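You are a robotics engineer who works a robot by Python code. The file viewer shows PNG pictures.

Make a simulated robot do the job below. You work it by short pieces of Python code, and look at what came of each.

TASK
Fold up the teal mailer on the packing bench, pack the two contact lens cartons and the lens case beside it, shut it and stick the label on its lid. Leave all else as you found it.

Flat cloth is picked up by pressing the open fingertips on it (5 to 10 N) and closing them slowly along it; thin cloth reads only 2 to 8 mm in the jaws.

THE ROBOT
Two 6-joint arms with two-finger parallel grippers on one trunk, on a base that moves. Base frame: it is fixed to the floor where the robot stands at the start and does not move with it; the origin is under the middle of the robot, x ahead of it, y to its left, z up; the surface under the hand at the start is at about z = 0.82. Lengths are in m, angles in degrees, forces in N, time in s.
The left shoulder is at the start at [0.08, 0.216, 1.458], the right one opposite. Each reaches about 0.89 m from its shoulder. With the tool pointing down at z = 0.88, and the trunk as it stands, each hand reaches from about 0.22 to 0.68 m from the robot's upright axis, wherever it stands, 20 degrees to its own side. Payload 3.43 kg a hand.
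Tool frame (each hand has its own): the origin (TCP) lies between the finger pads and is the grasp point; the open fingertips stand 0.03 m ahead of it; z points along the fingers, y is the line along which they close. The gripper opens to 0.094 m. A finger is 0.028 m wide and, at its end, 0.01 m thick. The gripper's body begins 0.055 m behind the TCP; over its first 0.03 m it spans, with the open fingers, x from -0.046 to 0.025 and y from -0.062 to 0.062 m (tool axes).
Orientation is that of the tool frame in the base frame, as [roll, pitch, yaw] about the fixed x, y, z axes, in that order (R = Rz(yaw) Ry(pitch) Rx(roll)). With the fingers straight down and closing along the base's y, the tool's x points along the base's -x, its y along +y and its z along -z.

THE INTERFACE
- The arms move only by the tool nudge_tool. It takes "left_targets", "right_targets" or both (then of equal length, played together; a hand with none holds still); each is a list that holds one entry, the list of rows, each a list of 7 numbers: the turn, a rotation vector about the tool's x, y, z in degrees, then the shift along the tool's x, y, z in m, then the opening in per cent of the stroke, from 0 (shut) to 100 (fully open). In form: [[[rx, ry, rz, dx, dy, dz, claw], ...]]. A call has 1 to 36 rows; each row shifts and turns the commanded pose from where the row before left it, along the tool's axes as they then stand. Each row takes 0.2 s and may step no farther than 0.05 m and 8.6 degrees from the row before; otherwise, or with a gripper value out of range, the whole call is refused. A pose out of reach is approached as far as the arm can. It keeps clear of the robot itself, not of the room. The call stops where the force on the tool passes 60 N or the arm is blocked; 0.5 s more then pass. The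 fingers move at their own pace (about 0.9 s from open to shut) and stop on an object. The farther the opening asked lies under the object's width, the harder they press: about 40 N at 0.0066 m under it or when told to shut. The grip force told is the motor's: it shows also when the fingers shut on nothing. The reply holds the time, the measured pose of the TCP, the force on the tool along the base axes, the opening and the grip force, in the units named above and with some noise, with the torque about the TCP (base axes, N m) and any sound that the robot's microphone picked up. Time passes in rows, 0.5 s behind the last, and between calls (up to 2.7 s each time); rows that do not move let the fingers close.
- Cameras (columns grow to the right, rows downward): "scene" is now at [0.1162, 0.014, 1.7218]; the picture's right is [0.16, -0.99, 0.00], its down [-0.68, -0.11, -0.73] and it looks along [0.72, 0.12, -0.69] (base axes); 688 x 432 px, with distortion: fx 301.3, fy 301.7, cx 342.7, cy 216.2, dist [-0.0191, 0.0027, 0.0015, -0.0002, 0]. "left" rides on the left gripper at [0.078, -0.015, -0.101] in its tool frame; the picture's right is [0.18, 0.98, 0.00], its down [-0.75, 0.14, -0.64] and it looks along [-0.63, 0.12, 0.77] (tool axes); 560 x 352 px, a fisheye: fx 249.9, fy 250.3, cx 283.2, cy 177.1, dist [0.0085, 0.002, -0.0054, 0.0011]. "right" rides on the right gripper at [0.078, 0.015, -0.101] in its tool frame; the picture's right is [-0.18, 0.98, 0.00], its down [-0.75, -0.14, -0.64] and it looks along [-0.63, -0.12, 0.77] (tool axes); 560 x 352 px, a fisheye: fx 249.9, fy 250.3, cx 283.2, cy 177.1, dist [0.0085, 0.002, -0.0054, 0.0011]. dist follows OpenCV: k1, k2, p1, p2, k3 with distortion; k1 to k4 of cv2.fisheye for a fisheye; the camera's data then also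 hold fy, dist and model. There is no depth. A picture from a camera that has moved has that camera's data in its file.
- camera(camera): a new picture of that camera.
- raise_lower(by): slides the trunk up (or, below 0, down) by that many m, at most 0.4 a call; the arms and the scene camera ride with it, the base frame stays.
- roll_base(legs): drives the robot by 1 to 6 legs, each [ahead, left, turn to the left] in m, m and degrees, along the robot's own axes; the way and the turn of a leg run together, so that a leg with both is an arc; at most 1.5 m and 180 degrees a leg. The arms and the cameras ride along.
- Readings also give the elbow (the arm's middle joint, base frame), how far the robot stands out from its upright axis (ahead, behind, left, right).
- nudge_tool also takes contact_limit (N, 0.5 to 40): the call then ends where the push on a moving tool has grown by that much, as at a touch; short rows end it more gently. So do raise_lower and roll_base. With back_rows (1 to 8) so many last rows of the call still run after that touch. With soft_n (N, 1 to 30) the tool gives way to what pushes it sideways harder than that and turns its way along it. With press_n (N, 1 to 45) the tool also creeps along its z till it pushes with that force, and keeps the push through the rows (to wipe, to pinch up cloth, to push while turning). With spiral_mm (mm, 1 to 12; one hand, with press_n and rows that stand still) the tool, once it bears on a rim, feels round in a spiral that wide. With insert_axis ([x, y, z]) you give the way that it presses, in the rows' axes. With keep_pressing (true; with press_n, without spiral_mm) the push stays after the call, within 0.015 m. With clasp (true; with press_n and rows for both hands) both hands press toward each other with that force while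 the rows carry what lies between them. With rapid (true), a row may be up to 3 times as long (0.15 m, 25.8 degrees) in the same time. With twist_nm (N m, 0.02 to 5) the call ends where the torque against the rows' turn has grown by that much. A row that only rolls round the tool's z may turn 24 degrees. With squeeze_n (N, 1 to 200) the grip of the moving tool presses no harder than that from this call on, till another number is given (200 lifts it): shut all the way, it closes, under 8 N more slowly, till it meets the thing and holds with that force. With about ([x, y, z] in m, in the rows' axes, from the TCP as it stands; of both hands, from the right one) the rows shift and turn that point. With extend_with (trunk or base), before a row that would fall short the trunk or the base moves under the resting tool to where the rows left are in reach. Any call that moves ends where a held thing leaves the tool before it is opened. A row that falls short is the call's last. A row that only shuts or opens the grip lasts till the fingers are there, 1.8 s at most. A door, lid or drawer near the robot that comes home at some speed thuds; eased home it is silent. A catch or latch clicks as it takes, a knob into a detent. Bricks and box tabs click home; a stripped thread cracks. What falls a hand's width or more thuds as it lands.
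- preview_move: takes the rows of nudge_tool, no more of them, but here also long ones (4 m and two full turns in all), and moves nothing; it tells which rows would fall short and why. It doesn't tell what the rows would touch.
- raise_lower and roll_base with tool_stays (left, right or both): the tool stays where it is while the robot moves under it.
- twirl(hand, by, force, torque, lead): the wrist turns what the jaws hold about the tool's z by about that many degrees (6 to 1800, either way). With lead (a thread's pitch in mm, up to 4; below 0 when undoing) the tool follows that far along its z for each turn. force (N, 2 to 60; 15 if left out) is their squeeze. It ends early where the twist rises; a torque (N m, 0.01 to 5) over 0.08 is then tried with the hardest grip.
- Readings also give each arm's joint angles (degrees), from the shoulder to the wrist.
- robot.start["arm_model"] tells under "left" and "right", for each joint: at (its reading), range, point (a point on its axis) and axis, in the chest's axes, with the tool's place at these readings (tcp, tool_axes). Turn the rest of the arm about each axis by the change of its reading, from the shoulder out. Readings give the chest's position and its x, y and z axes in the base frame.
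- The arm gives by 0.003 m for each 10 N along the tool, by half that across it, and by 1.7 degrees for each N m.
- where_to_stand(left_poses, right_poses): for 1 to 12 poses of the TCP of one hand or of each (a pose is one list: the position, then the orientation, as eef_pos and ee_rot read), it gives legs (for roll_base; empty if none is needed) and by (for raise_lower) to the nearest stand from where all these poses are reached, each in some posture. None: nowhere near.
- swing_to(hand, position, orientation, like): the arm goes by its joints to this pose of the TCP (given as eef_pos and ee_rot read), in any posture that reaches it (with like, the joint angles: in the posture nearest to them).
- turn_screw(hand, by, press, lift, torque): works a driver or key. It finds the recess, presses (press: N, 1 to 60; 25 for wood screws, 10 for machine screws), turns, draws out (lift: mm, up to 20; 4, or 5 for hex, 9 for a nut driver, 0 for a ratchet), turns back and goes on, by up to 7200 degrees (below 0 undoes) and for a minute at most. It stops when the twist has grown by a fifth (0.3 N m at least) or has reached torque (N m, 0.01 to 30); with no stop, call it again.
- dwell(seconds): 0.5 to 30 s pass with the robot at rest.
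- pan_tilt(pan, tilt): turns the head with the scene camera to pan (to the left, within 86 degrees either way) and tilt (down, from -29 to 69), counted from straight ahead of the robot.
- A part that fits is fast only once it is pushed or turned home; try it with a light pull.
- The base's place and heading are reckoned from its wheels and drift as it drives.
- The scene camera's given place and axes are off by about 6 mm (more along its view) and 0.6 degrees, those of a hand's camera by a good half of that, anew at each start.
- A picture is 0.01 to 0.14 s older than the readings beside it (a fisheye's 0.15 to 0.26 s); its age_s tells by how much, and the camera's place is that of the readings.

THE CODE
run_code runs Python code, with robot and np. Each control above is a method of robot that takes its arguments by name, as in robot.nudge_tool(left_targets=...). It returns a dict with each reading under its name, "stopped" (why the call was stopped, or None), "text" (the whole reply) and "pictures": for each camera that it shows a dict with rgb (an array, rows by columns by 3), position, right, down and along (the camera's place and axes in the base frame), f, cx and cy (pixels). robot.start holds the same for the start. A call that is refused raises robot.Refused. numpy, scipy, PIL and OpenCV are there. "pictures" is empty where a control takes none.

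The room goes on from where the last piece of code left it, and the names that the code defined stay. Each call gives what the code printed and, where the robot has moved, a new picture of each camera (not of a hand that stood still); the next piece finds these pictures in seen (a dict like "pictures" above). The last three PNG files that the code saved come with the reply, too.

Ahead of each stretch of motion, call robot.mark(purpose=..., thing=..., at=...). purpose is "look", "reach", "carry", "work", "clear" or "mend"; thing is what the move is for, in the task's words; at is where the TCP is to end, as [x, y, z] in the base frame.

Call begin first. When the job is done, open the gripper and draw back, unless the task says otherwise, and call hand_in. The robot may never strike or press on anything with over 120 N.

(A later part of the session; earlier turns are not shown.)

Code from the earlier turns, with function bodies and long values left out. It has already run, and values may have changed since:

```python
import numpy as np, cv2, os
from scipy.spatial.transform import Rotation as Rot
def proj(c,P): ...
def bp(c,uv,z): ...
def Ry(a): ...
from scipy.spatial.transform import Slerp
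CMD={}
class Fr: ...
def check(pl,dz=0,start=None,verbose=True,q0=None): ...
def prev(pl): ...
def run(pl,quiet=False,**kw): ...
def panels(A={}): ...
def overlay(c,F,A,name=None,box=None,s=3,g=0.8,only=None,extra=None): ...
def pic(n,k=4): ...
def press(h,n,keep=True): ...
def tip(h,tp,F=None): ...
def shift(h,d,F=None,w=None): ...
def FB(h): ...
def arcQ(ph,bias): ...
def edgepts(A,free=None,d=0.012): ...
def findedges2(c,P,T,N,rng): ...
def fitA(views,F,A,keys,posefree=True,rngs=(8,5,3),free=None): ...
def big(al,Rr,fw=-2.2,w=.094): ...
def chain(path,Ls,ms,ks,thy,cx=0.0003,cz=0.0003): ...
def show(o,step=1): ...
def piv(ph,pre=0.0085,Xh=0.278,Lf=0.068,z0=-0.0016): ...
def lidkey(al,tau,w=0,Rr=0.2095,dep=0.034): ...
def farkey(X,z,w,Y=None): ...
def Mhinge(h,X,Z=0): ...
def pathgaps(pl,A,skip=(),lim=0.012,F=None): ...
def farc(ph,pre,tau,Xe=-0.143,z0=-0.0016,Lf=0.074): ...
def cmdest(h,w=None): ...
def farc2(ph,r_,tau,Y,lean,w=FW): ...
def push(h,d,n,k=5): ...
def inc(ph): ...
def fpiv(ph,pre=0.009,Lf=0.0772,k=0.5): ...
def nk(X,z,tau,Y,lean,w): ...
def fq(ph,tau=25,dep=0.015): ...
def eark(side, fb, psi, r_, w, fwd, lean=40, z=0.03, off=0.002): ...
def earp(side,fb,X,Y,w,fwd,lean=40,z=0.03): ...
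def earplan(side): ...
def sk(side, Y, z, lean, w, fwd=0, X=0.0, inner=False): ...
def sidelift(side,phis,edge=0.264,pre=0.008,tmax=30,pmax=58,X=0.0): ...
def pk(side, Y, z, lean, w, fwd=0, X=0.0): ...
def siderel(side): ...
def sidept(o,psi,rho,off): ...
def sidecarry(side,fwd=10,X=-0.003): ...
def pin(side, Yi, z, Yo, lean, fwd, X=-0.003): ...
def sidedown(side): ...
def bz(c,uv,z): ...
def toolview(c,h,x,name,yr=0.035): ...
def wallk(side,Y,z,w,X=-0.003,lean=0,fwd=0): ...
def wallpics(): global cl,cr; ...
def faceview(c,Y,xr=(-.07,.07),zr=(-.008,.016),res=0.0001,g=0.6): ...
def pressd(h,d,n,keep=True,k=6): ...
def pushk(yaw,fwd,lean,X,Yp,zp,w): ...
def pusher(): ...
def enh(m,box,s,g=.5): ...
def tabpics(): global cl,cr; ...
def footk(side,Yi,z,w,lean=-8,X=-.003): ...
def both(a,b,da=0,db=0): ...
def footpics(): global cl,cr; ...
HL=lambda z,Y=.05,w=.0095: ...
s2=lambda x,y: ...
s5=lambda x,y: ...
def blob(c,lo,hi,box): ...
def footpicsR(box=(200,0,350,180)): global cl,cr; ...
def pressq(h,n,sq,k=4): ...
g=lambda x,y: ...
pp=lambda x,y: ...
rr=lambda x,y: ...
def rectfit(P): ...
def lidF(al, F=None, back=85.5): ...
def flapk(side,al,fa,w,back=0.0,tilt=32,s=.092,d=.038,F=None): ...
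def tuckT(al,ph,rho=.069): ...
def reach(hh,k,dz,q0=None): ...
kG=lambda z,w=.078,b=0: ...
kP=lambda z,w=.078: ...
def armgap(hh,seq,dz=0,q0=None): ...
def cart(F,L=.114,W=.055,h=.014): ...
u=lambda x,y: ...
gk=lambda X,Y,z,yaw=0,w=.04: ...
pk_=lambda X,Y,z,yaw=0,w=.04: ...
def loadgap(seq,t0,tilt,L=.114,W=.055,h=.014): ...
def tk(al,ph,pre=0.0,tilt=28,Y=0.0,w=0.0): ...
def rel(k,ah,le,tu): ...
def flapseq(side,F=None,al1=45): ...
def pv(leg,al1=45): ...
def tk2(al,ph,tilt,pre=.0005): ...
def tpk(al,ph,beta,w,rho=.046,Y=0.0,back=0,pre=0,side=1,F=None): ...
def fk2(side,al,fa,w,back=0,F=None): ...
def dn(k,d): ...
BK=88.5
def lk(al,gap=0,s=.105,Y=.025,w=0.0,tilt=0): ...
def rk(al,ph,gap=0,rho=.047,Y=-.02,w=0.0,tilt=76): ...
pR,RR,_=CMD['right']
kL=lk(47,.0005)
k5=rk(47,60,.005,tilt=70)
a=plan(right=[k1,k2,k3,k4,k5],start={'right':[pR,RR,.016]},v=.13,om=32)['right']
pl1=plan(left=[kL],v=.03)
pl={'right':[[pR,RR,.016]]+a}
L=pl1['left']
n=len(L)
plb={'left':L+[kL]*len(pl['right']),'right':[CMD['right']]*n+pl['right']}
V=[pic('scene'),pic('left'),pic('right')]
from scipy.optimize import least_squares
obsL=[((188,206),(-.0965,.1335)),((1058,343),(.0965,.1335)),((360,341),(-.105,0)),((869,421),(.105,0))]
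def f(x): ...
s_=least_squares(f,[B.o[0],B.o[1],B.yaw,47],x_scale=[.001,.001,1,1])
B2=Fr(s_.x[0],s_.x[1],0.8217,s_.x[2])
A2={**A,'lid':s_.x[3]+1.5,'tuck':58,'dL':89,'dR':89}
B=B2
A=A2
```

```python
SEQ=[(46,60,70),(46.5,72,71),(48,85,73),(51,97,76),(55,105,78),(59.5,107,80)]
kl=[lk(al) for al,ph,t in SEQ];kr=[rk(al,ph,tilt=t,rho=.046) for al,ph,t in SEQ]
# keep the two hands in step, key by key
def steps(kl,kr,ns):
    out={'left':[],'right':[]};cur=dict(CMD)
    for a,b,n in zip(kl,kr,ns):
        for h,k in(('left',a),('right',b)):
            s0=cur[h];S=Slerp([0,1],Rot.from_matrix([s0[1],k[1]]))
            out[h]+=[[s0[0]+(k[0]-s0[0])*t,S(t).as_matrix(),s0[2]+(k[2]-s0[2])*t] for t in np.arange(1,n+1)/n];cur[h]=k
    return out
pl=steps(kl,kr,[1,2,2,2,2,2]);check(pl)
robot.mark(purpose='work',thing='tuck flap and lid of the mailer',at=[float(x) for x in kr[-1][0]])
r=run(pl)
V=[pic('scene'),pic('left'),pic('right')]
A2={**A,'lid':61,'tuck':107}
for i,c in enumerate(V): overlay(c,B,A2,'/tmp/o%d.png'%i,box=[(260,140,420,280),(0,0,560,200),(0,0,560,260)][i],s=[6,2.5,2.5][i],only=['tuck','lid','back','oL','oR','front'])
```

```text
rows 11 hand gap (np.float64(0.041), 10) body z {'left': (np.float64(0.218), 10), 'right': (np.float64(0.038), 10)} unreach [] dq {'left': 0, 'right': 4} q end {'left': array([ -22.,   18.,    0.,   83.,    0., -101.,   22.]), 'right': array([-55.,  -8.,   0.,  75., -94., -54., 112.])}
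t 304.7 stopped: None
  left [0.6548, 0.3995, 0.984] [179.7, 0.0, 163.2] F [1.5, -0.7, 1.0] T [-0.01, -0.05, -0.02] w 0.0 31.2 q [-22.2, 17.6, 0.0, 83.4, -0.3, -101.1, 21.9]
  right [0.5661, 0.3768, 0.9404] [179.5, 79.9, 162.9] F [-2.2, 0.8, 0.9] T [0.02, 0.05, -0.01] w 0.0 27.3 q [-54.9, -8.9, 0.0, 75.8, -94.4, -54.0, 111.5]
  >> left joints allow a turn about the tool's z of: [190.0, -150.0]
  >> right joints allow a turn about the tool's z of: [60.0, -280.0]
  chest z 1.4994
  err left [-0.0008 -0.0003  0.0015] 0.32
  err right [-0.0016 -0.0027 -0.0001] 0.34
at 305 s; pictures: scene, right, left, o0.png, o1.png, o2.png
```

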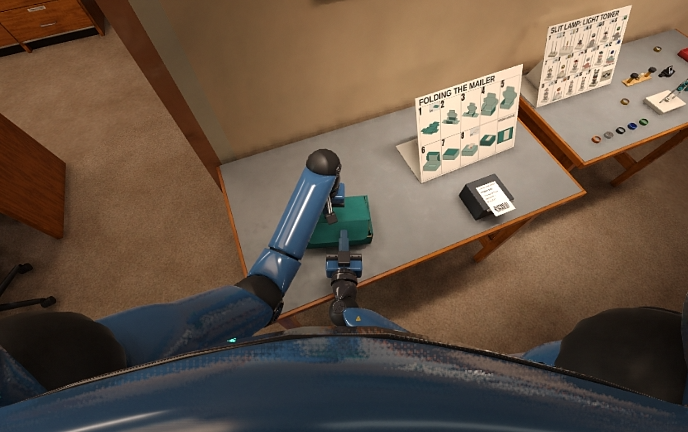

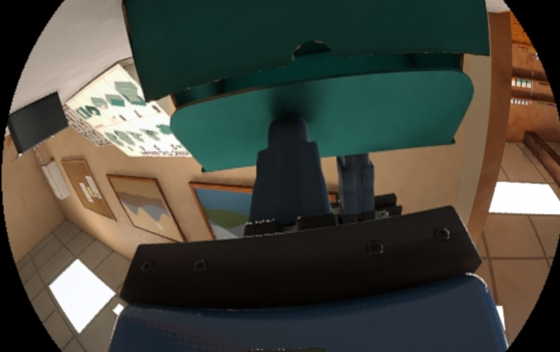

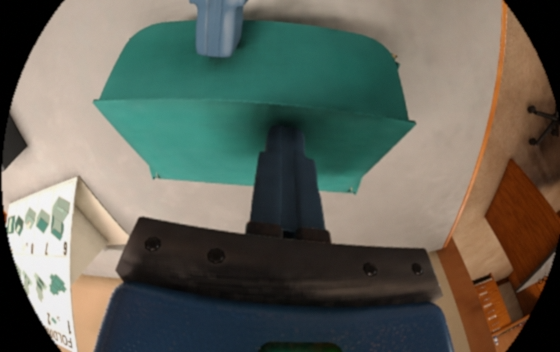

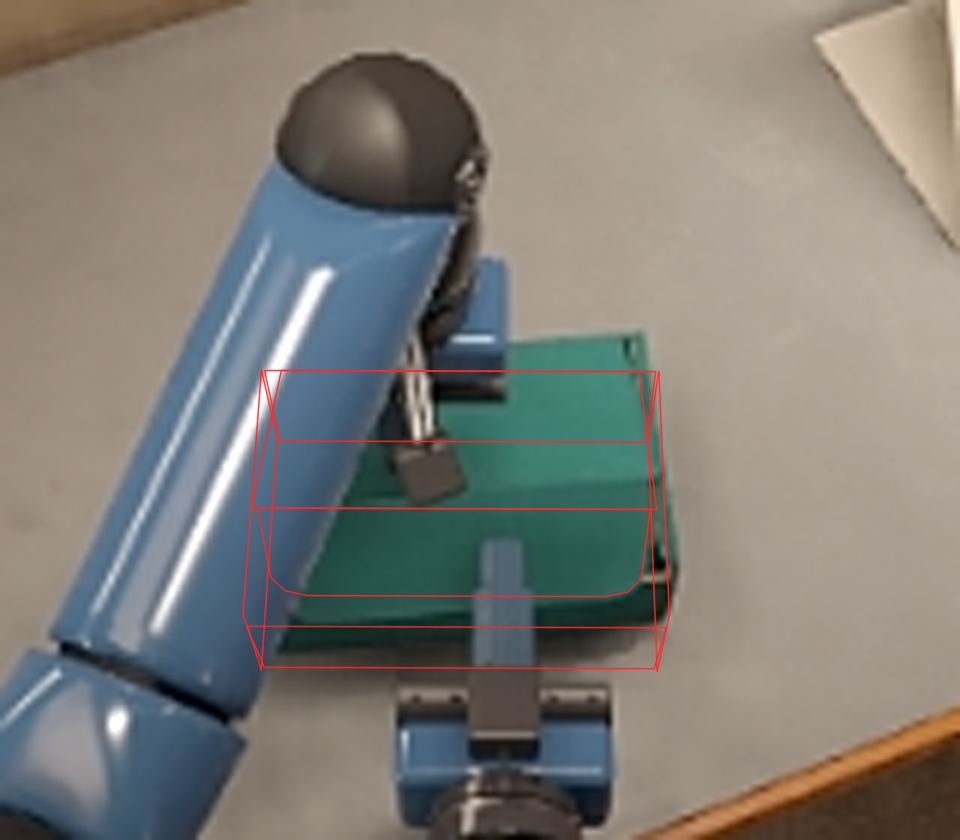

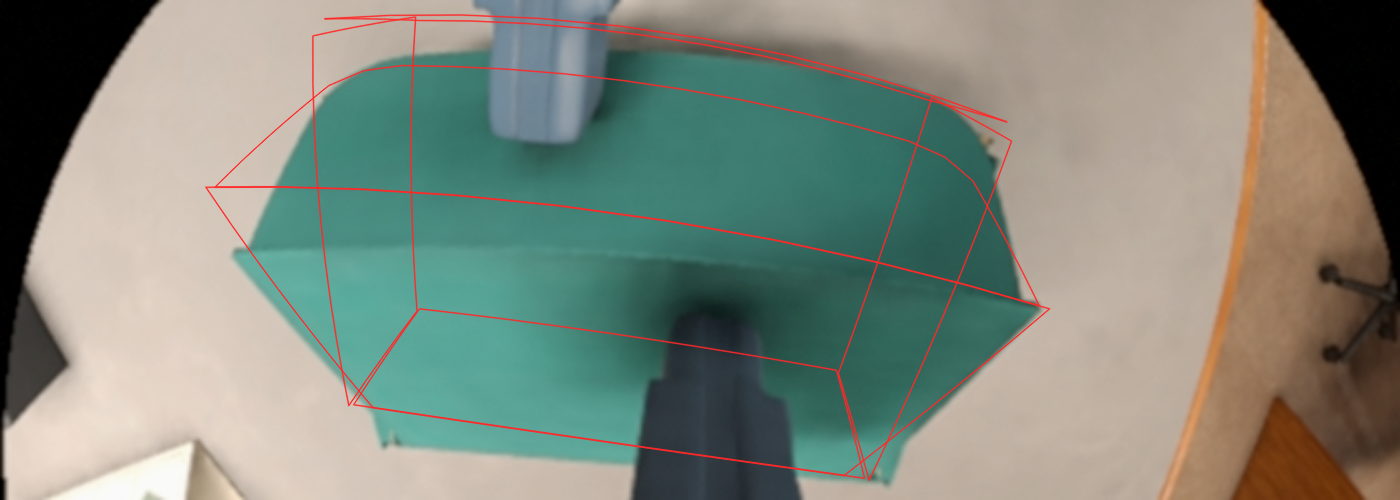

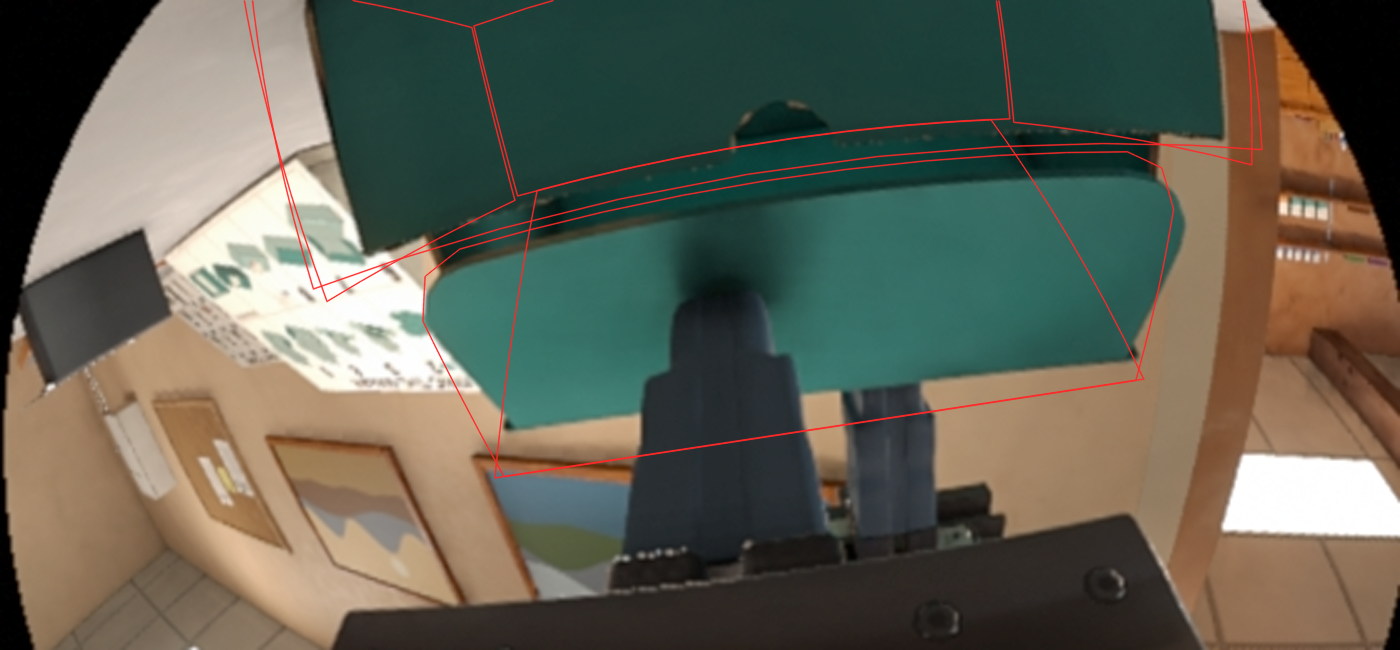

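```python
def px(uv,s=2.5,o=(0,0)): return np.array(o)+(np.array(uv,float)+.5)/s-.5
def mfit(obs,x0,edges=()):
    # x: ox,oy,yaw,al,ph,front-top X ; hinge fixed at BK
    def P(x,kind,a):
        F=Fr(x[0],x[1],0.8217,x[2]);o,R=lidF(x[3],F,BK)
        if kind=='lid': return o+R@np.array([.001,a[0],a[1]])
        if kind=='tuck': return o+R@np.array([0,a[0],.1335])+R@Ry(-x[4])@np.array([.001,0,a[1]])
        if kind=='front': return F.P([x[5],a[0],.074])
    def f(x):
        e=[]
        for c,uv,kind,a in obs: e+=list(np.ravel(proj(c,P(x,kind,a)[None]))-uv)
        for c,uv,kind,a in edges:
            Q=proj(c,np.array([P(x,kind,(Y,a)) for Y in np.linspace(-.11,.11,221)]));i=np.argmin(np.linalg.norm(Q-uv,axis=1)).clip(1,219);t=Q[i+1]-Q[i-1];t/=np.linalg.norm(t)
            e.append((Q[i]-uv)@np.array([-t[1],t[0]]))
        return e
    s=least_squares(f,x0,x_scale=[.001,.001,1,1,1,.001]);print(s.x.round(4),np.round(s.fun,1));return s.x
obs=[(V[1],px((233,254)),'lid',(-.0965,.1335)),(V[1],px((1041,305)),'lid',(.0965,.1335)),(V[1],px((383,446)),'lid',(-.106,0)),(V[1],px((889,484)),'lid',(.106,0)),
     (V[2],px((505,429)),'lid',(-.0965,.1335)),(V[2],px((1141,357)),'lid',(.0965,.1335)),(V[2],px((363,252)),'front',(-.105,)),(V[2],px((1222,137)),'front',(.105,))]
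edges=[(V[2],px(uv),'tuck',.0675) for uv in [(480,265),(720,212),(1100,174)]]+[(V[1],px(uv),'tuck',.0675) for uv in [(450,52),(700,53),(880,80)]]
x=mfit(obs,[B.o[0]+.01,B.o[1],-12,57,92,-.071],edges)
B2=Fr(x[0],x[1],.8217,x[2]);A2={**A,'lid':x[3]+1.5,'tuck':x[4],'front':88}
for i,c in enumerate(V): overlay(c,B2,A2,'/tmp/o%d.png'%i,box=[(260,140,420,280),(0,0,560,200),(0,0,560,260)][i],s=[6,2.5,2.5][i],only=['tuck','lid','back','oL','oR','front'])
print(tip('left',(.014,0,.03),B2),tip('right',(.014,0,.03),B2),panels(A2)['tuck'][[0,4]])
```

```text
[  0.6665   0.3745 -11.7877  62.5299  86.4545  -0.069 ] [-1.5 -1.2 -1.8 -0.8 -0.6  2.1 -1.4  1.9  0.6  0.5  0.5  1.2  3.3  2.1  1.4  2.6 -1.2 -0.1  1.6 -0.2  0.6 -0. ]
[-0.0305  0.0235  0.1323] [-0.0718 -0.0205  0.0997] [[-0.0474 -0.093   0.1381]
 [-0.083   0.075   0.0789]]
at 305 s; pictures: o0.png, o1.png, o2.png
```

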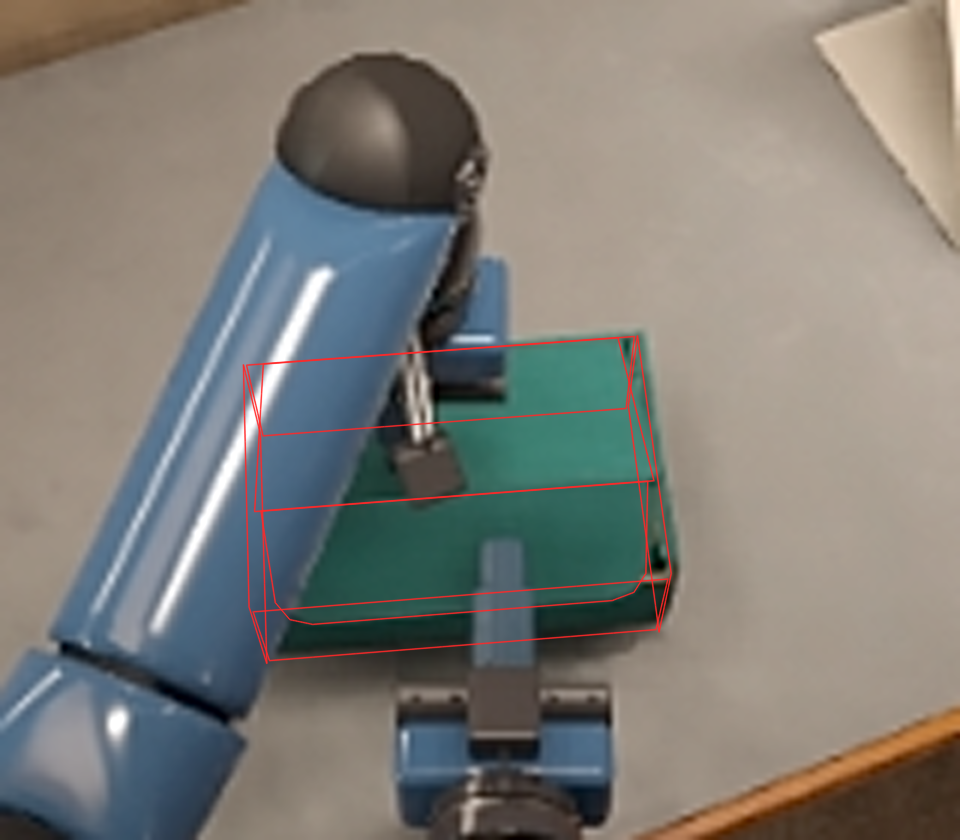

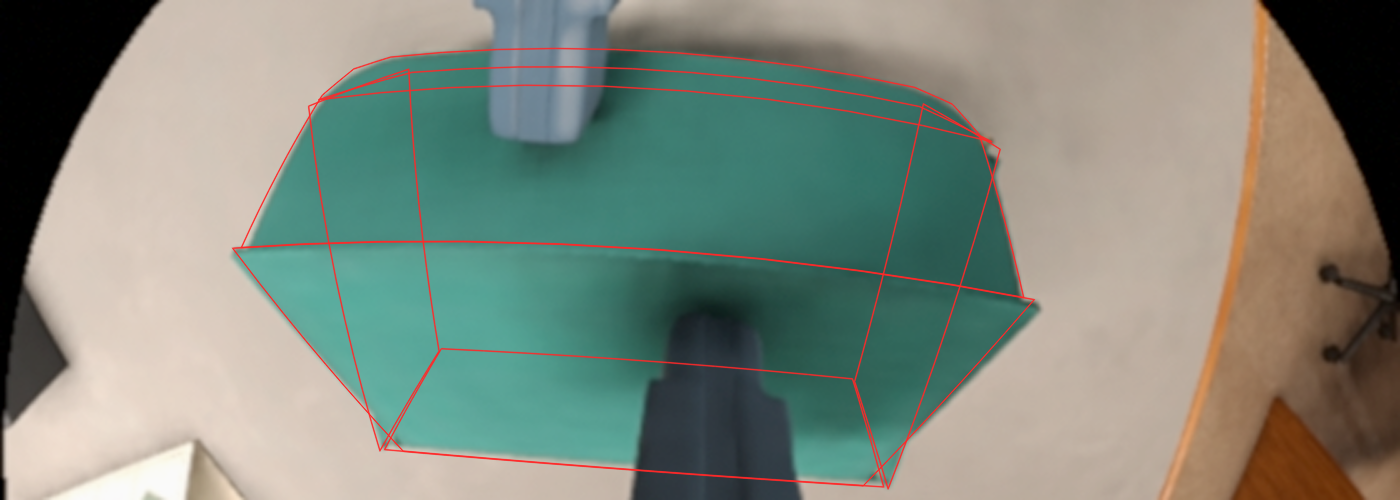

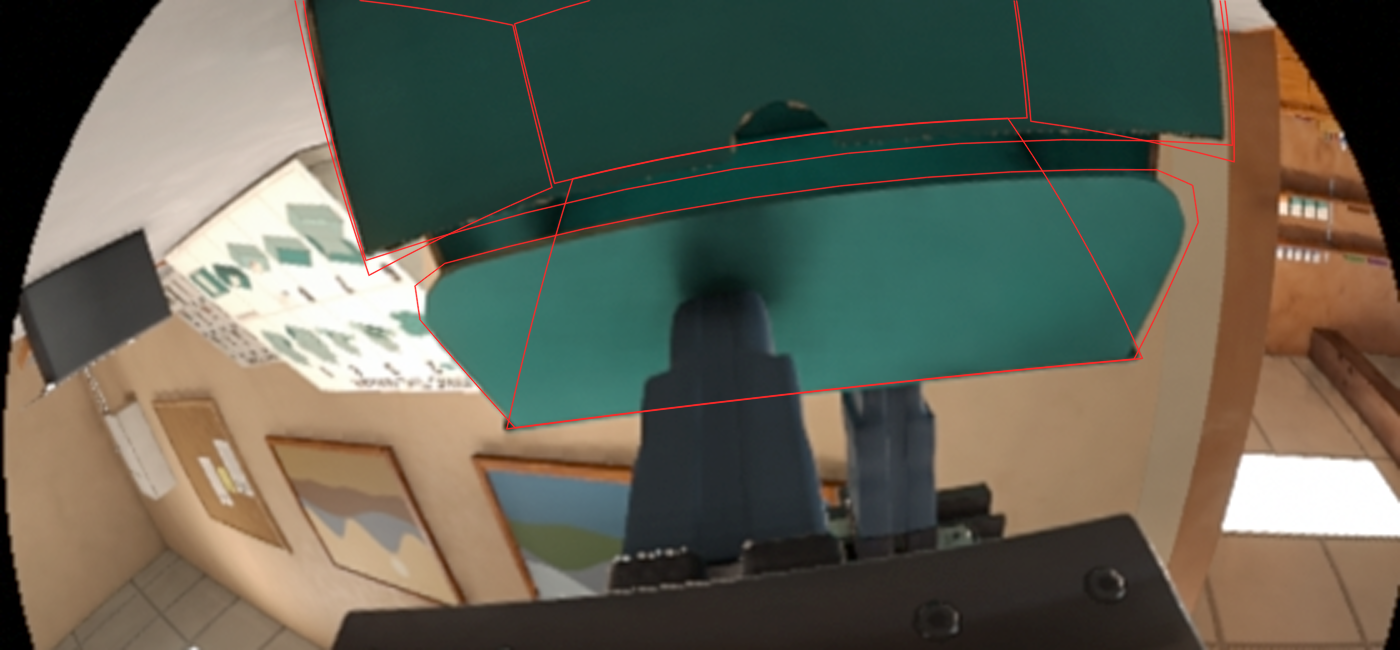

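```python
B=B2;A=A2;AL=62.5
kl=[lk(AL,0,s=.114,Y=.0235),lk(AL,.005,s=.108,Y=.022),lk(AL,.006,s=.06,Y=.008),lk(AL,.005,s=.024,Y=0),lk(AL,.0015,s=.020,Y=0)]
kl[0]=CMD['left']
kr=[rk(AL,70,tilt=78,rho=.049,Y=-.019),rk(AL,64,tilt=78,rho=.049,Y=-.015),rk(AL,63,tilt=78,rho=.049,Y=-.008),rk(AL,63,tilt=78,rho=.049,Y=-.002),rk(AL,64,tilt=78,rho=.049,Y=0)]
pl=steps(kl,kr,[2,1,2,2,1]);check(pl);prev(pl)
```

```text
rows 8 hand gap (np.float64(0.047), 0) body z {'left': (np.float64(0.175), 7), 'right': (np.float64(0.044), 0)} unreach [] dq {'left': 9, 'right': 3} q end {'left': array([-20.,  36.,   0.,  46.,   0., -82.,  25.]), 'right': array([-57., -12.,   0.,  82., -90., -51., 106.])}
every row is in reach
at 305 s; pictures: scene
```

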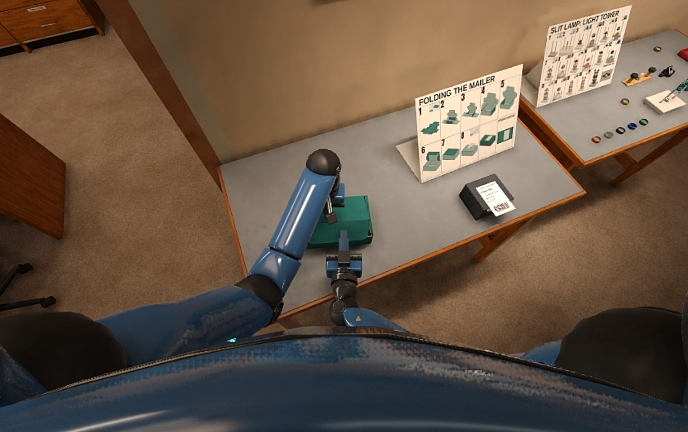

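```python
robot.mark(purpose='mend',thing='mailer (pin it at the hinge)',at=[float(x) for x in kl[-1][0]])
r=run(pl)
V=[pic('scene'),pic('left'),pic('right')]
A2={**A,'tuck':64}
for i,c in enumerate(V): overlay(c,B,A2,'/tmp/o%d.png'%i,box=[(260,140,420,280),(0,0,560,200),(0,0,560,260)][i],s=[6,2.5,2.5][i],only=['tuck','lid','back','oL','oR','front'])
```

```text
t 306.6 stopped: None
  left [0.7326, 0.3611, 0.9427] [179.7, -0.4, 167.9] F [-0.2, 0.6, 5.8] T [0.05, 0.08, 0.02] w 0.0 31.5 q [-20.3, 35.5, 0.0, 47.0, -0.2, -82.9, 24.8]
  right [0.5539, 0.3963, 0.9521] [179.0, 78.1, 167.5] F [0.1, 0.4, 0.3] T [-0.03, 0.0, 0.02] w 0.0 27.3 q [-57.3, -11.9, 0.0, 82.0, -90.7, -50.9, 106.3]
  >> left joints allow a turn about the tool's z of: [190.0, -140.0]
  >> right joints allow a turn about the tool's z of: [60.0, -270.0]
  chest z 1.4995
  err left [-0.001   0.0006  0.0029] 0.59
  err right [-0.0011 -0.0015  0.0005] 0.35
at 307 s; pictures: scene, right, left, o0.png, o1.png, o2.png
```

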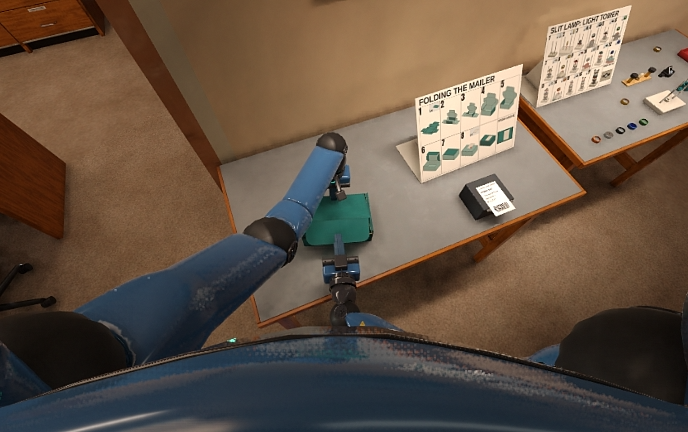

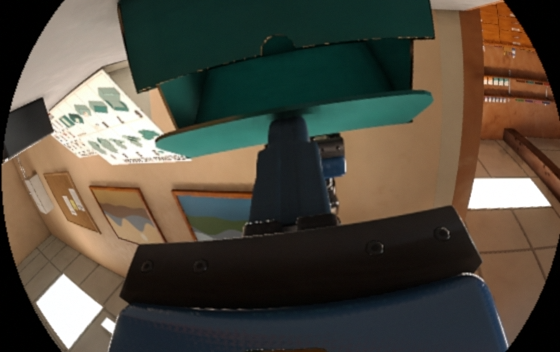

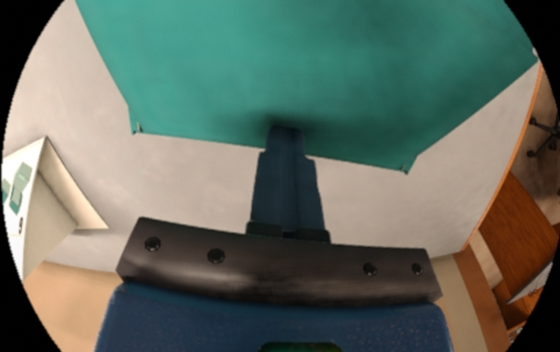

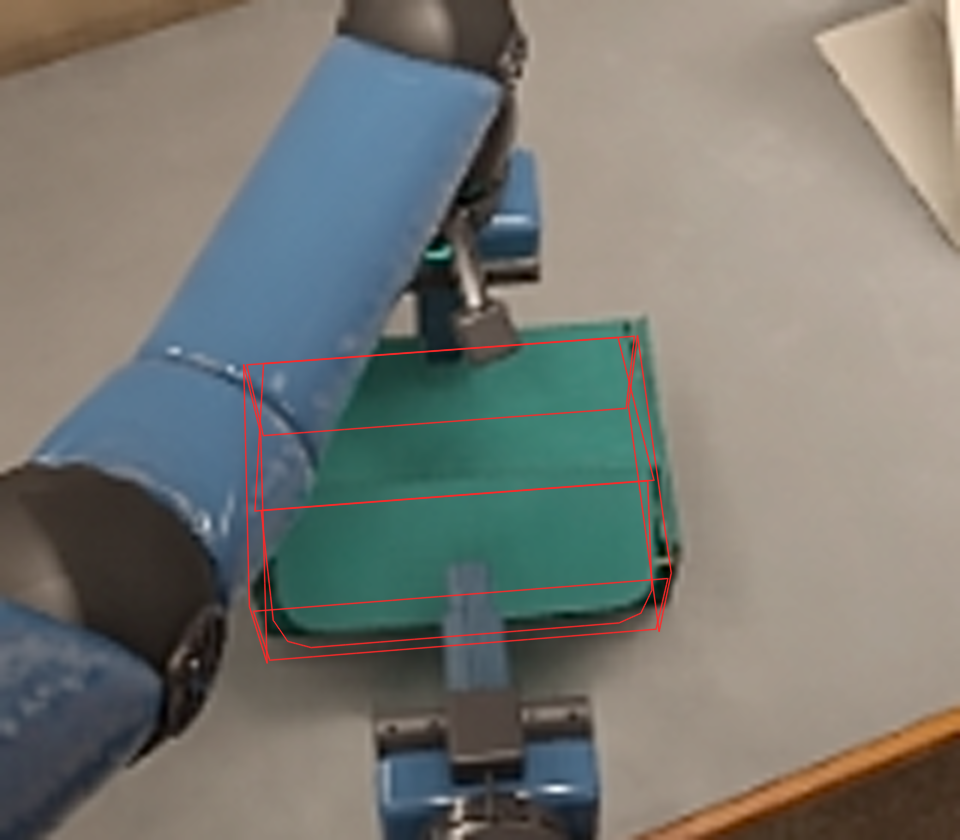

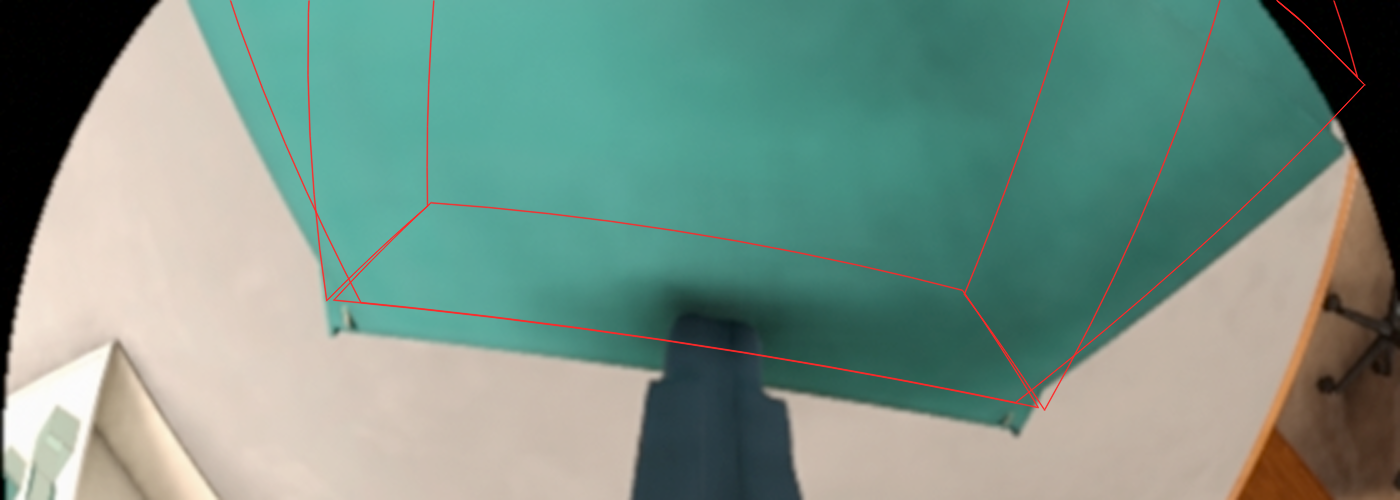

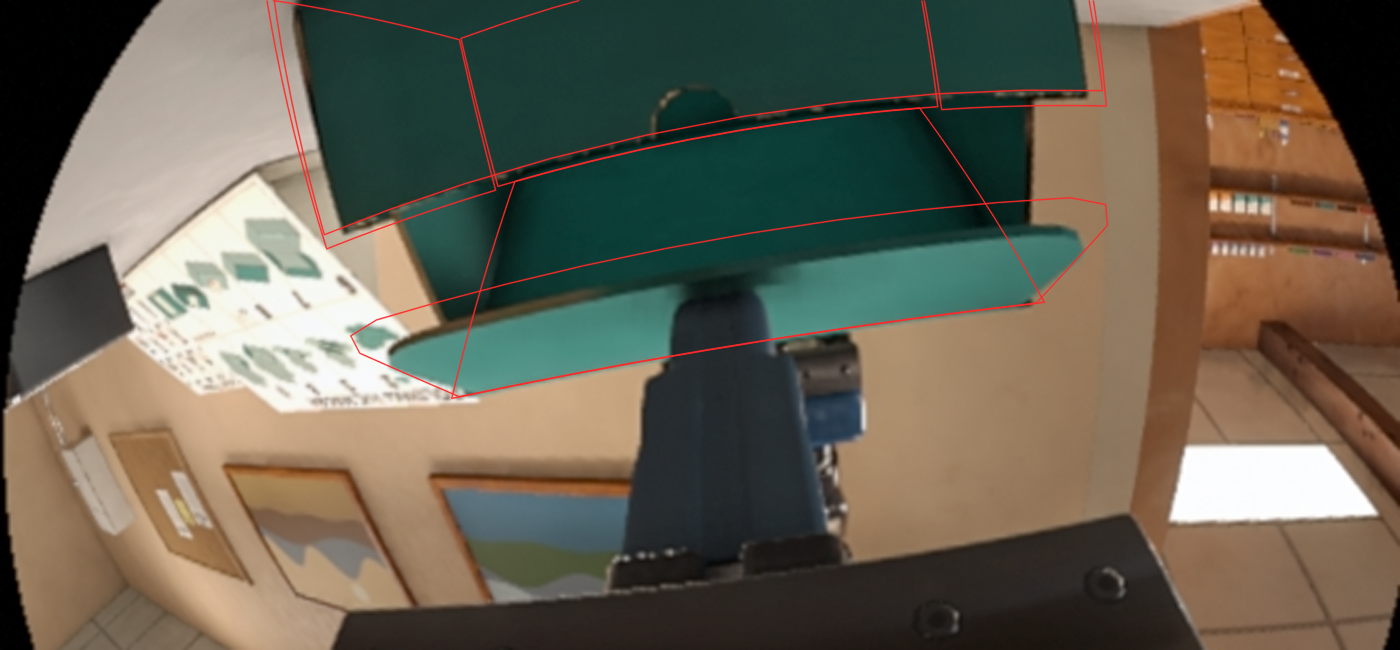

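```python
obs=[(V[1],px((1346,151)),'lid',(.0965,.1335)),(V[1],px((332,335)),'lid',(-.106,0)),(V[1],px((1018,435)),'lid',(.106,0)),
     (V[2],px((462,397)),'lid',(-.0965,.1335)),(V[2],px((1034,305)),'lid',(.0965,.1335)),(V[2],px((344,233)),'front',(-.105,)),(V[2],px((1086,96)),'front',(.105,))]
edges=[(V[2],px(uv),'tuck',.0675) for uv in [(480,323),(850,253),(1020,235)]]
x=mfit(obs,[B.o[0]+.008,B.o[1],-12,58,62,-.071],edges)
B2=Fr(x[0],x[1],.8217,x[2]);A2={**A,'lid':x[3]+1.5,'tuck':x[4],'front':89}
for i,c in enumerate(V): overlay(c,B2,A2,'/tmp/o%d.png'%i,box=[(260,140,420,280),(0,0,560,200),(0,0,560,260)][i],s=[6,2.5,2.5][i],only=['tuck','lid','back','oL','oR','front'])
print(tip('left',(.014,0,.03),B2),tip('right',(.014,0,.03),B2),panels(A2)['tuck'][[0,4]])
```

```text
[  0.6771   0.3717 -12.2377  61.6642  59.3507  -0.0733] [ 3.3 -0.4 -0.5 -1.   1.3  1.5  1.1 -2.2 -2.6 -2.6 -1.7 -1.7 -1.2 -2.1  0.4  0.1 -0.5]
[0.0423 0.0015 0.0911] [-0.0991 -0.0017  0.1105] [[-0.0465 -0.093   0.1398]
 [-0.1056  0.075   0.1043]]
at 307 s; pictures: o0.png, o1.png, o2.png
```

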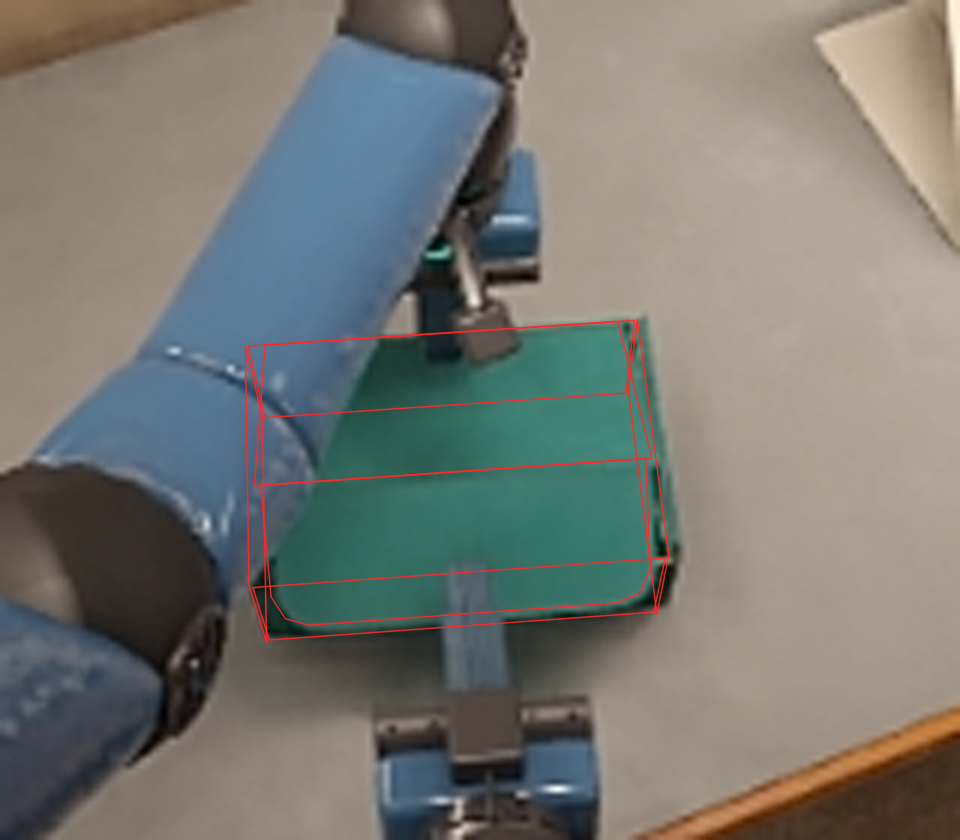

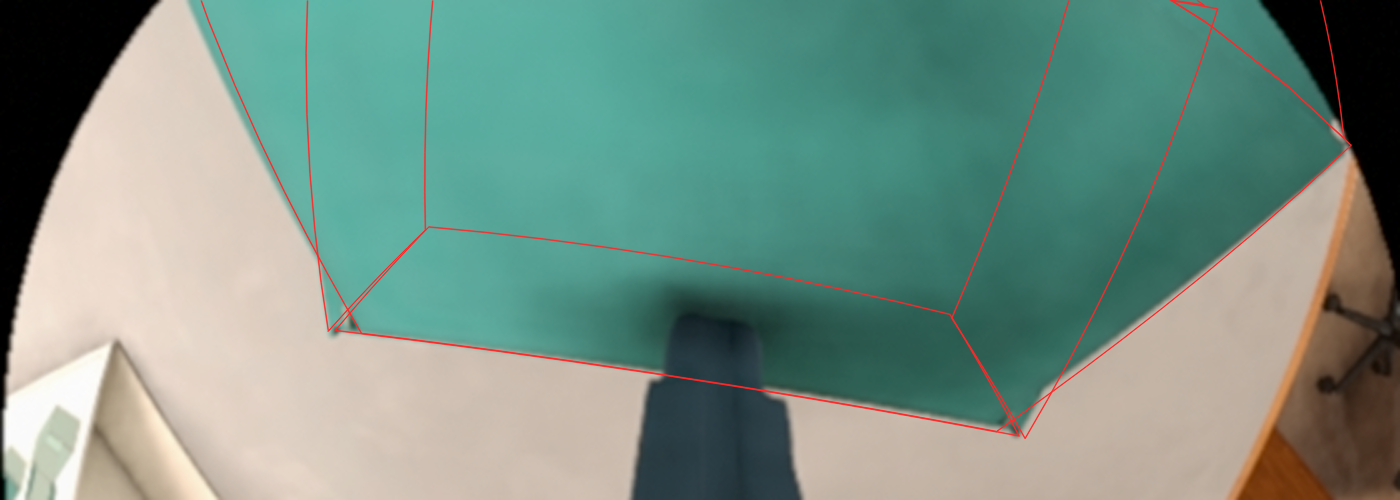

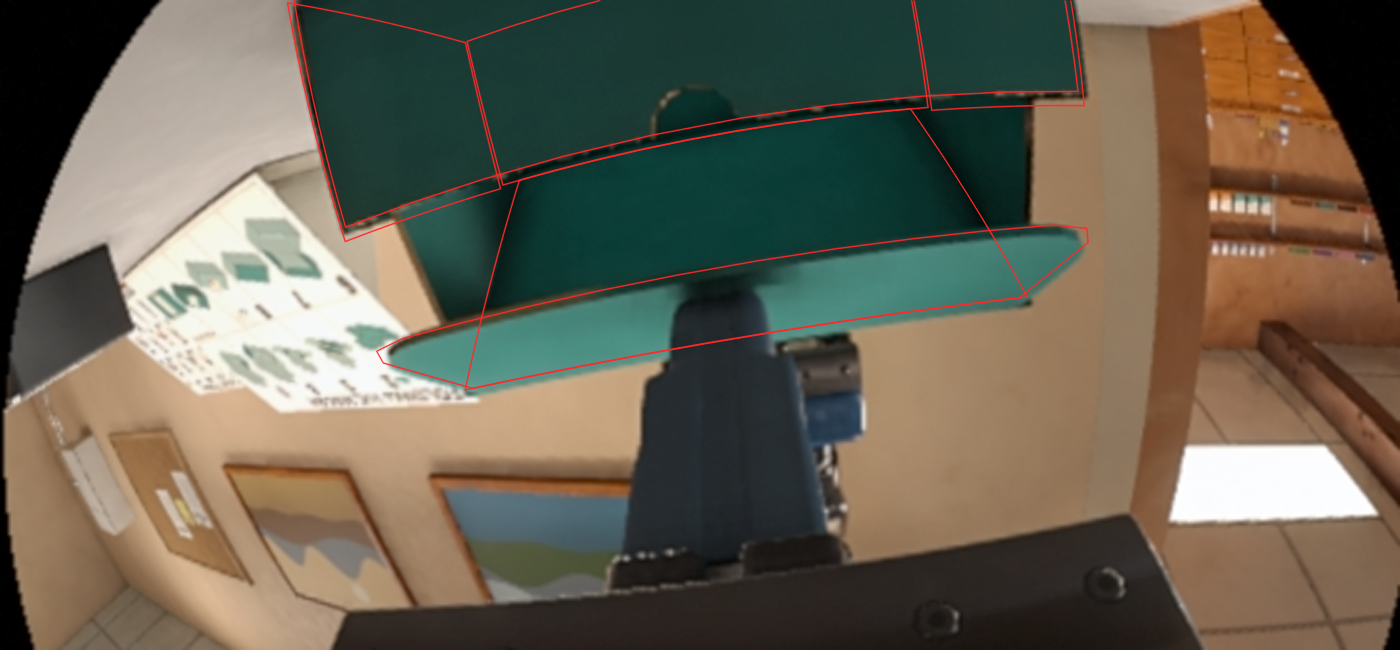

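```python
B=B2;A=A2
kL=[CMD['left'][0]+np.array([0,0,.0013]),CMD['left'][1],0.]
kr=[rk(al,ph,tilt=t,rho=rho,Y=0) for al,ph,rho,t in [(61,66,.058,78),(60.5,78,.055,78),(60,90,.051,79),(60,100,.049,80),(60,108,.048,80)]]
pl=steps([kL]*5,kr,[2,2,2,2,2]);check(pl)
robot.mark(purpose='work',thing='tuck flap of the mailer lid',at=[float(x) for x in kr[-1][0]])
r=run(pl)
V=[pic('scene'),pic('left'),pic('right')]
A2={**A,'lid':61.5,'tuck':107}
for i,c in enumerate(V): overlay(c,B,A2,'/tmp/o%d.png'%i,box=[(260,140,420,280),(0,0,560,200),(0,0,560,260)][i],s=[6,2.5,2.5][i],only=['tuck','lid','back','oL','oR','front'])
```

```text
rows 10 hand gap (np.float64(0.089), 5) body z {'left': (np.float64(0.175), 0), 'right': (np.float64(0.035), 9)} unreach [] dq {'left': 0, 'right': 2} q end {'left': array([-20.,  36.,   0.,  46.,   0., -82.,  25.]), 'right': array([-51.,  -5.,   0.,  72., -99., -46., 114.])}
t 308.9 stopped: None
  left [0.7345, 0.3596, 0.9454] [179.7, 0.1, 168.1] F [1.4, -1.5, 6.1] T [-0.01, 0.01, 0.02] w 0.0 31.8 q [-20.3, 35.4, 0.0, 47.4, -0.3, -82.9, 24.9]
  right [0.5939, 0.3883, 0.9394] [-179.8, 79.6, 168.1] F [-3.1, 0.0, 0.9] T [-0.02, 0.03, -0.01] w 0.0 27.2 q [-50.8, -6.2, 0.0, 72.9, -98.3, -45.9, 112.5]
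  >> left joints allow a turn about the tool's z of: [190.0, -140.0]
  >> right joints allow a turn about the tool's z of: [60.0, -280.0]
  chest z 1.4994
  err left [ 0.0009 -0.0009  0.0043] 0.34
  err right [-0.0021 -0.001   0.0022] 0.43
at 309 s; pictures: scene, right, o0.png, o1.png, o2.png
```

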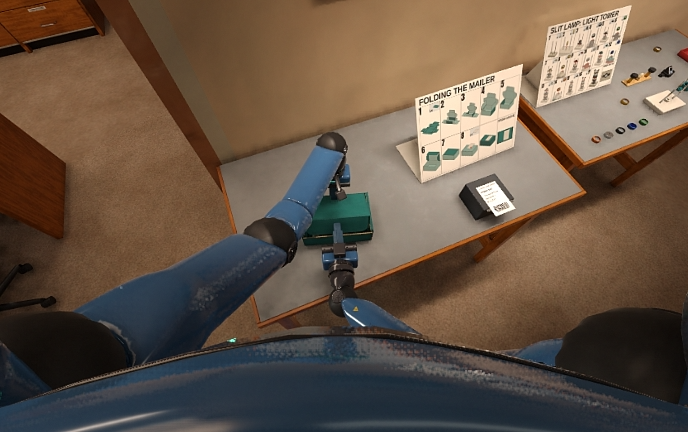

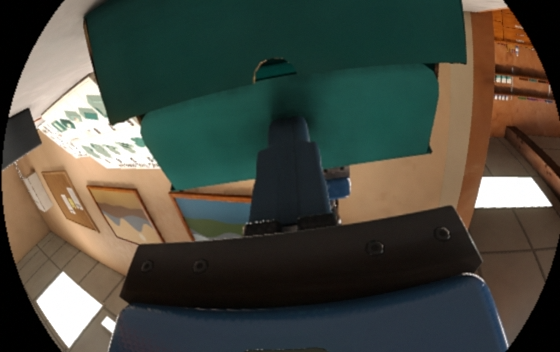

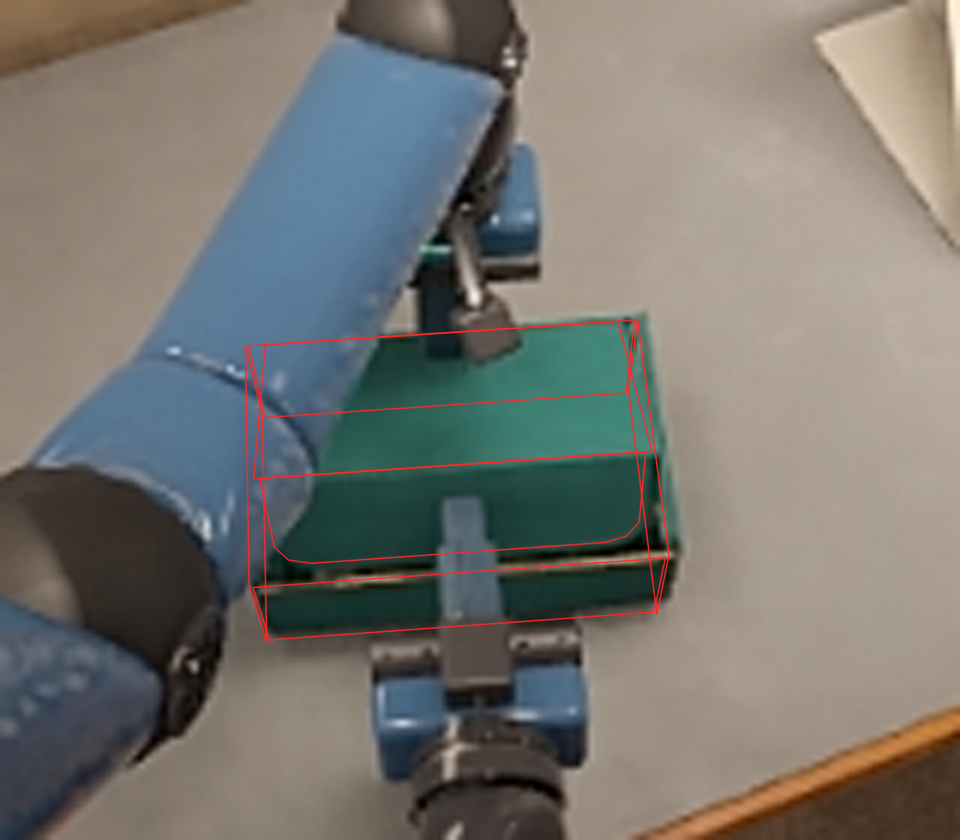

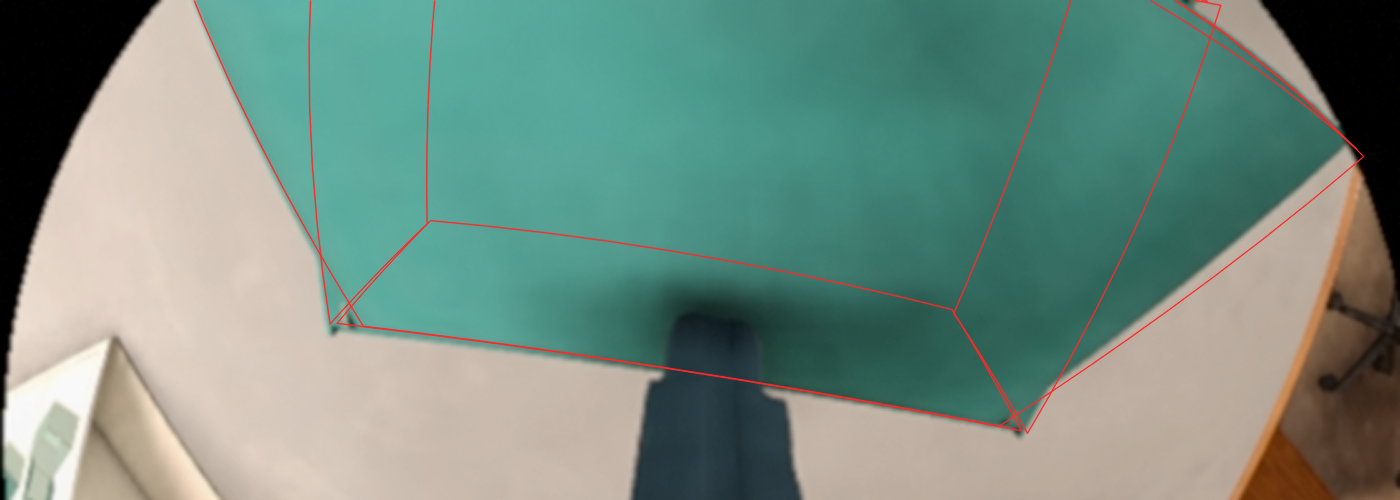

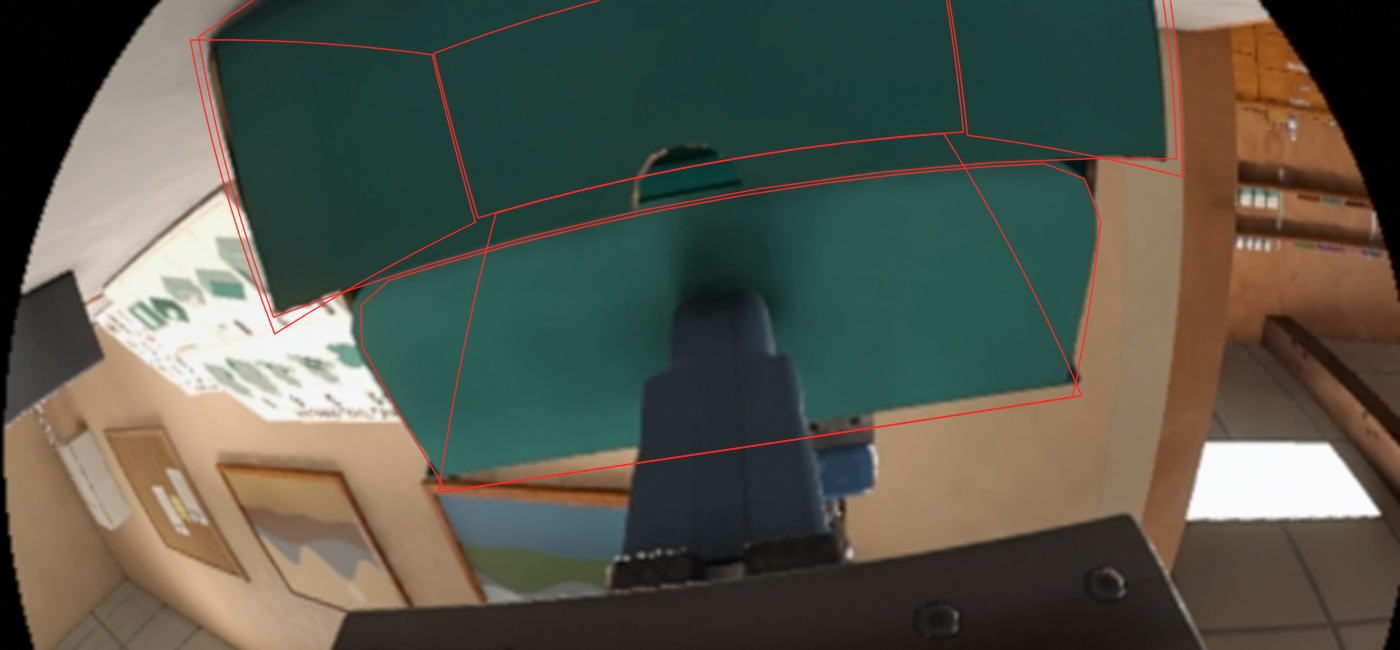

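```python
pL,RL,_=CMD['left']
kl=[[pL+B.R@np.array([-.0018,0,-.0048])*t,RL,0.] for t in (.5,1)]
kr=[rk(64,106,tilt=80,rho=.046,Y=0),rk(68,102,tilt=80,rho=.043,Y=0)]
pl=steps(kl,kr,[3,3]);check(pl)
robot.mark(purpose='work',thing='mailer lid',at=[float(x) for x in kl[-1][0]])
r=run(pl)
V=[pic('scene'),pic('left'),pic('right')]
A2={**A,'lid':69.5,'tuck':102}
for i,c in enumerate(V): overlay(c,B,A2,'/tmp/o%d.png'%i,box=[(260,140,420,280),(0,0,560,200),(0,0,560,260)][i],s=[6,2.5,2.5][i],only=['tuck','lid','back','oL','oR','front'])
```

```text
rows 6 hand gap (np.float64(0.091), 0) body z {'left': (np.float64(0.171), 5), 'right': (np.float64(0.023), 5)} unreach [] dq {'left': 0, 'right': 1} q end {'left': array([-20.,  36.,   0.,  46.,   0., -81.,  25.]), 'right': array([ -52.,   -5.,    0.,   68., -101.,  -48.,  117.])}
t 310.4 stopped: None
  left [0.732, 0.3609, 0.941] [179.7, 0.1, 168.1] F [2.4, 0.7, 10.1] T [0.07, 0.07, 0.0] w 0.0 31.7 q [-20.3, 35.4, 0.0, 46.9, -0.3, -82.3, 25.0]
  right [0.5883, 0.3886, 0.9257] [-179.9, 79.7, 167.9] F [-2.0, 0.3, -0.7] T [-0.01, 0.08, -0.01] w 0.0 27.5 q [-51.5, -5.5, 0.0, 69.6, -100.4, -47.2, 116.0]
  >> left joints allow a turn about the tool's z of: [190.0, -140.0]
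  >> right joints allow a turn about the tool's z of: [50.0, -290.0]
  chest z 1.4986
  err left [0.0001 0.     0.0047] 0.34
  err right [-0.0022 -0.0019  0.0006] 0.3
at 310 s; pictures: scene, right, o0.png, o1.png, o2.png
```

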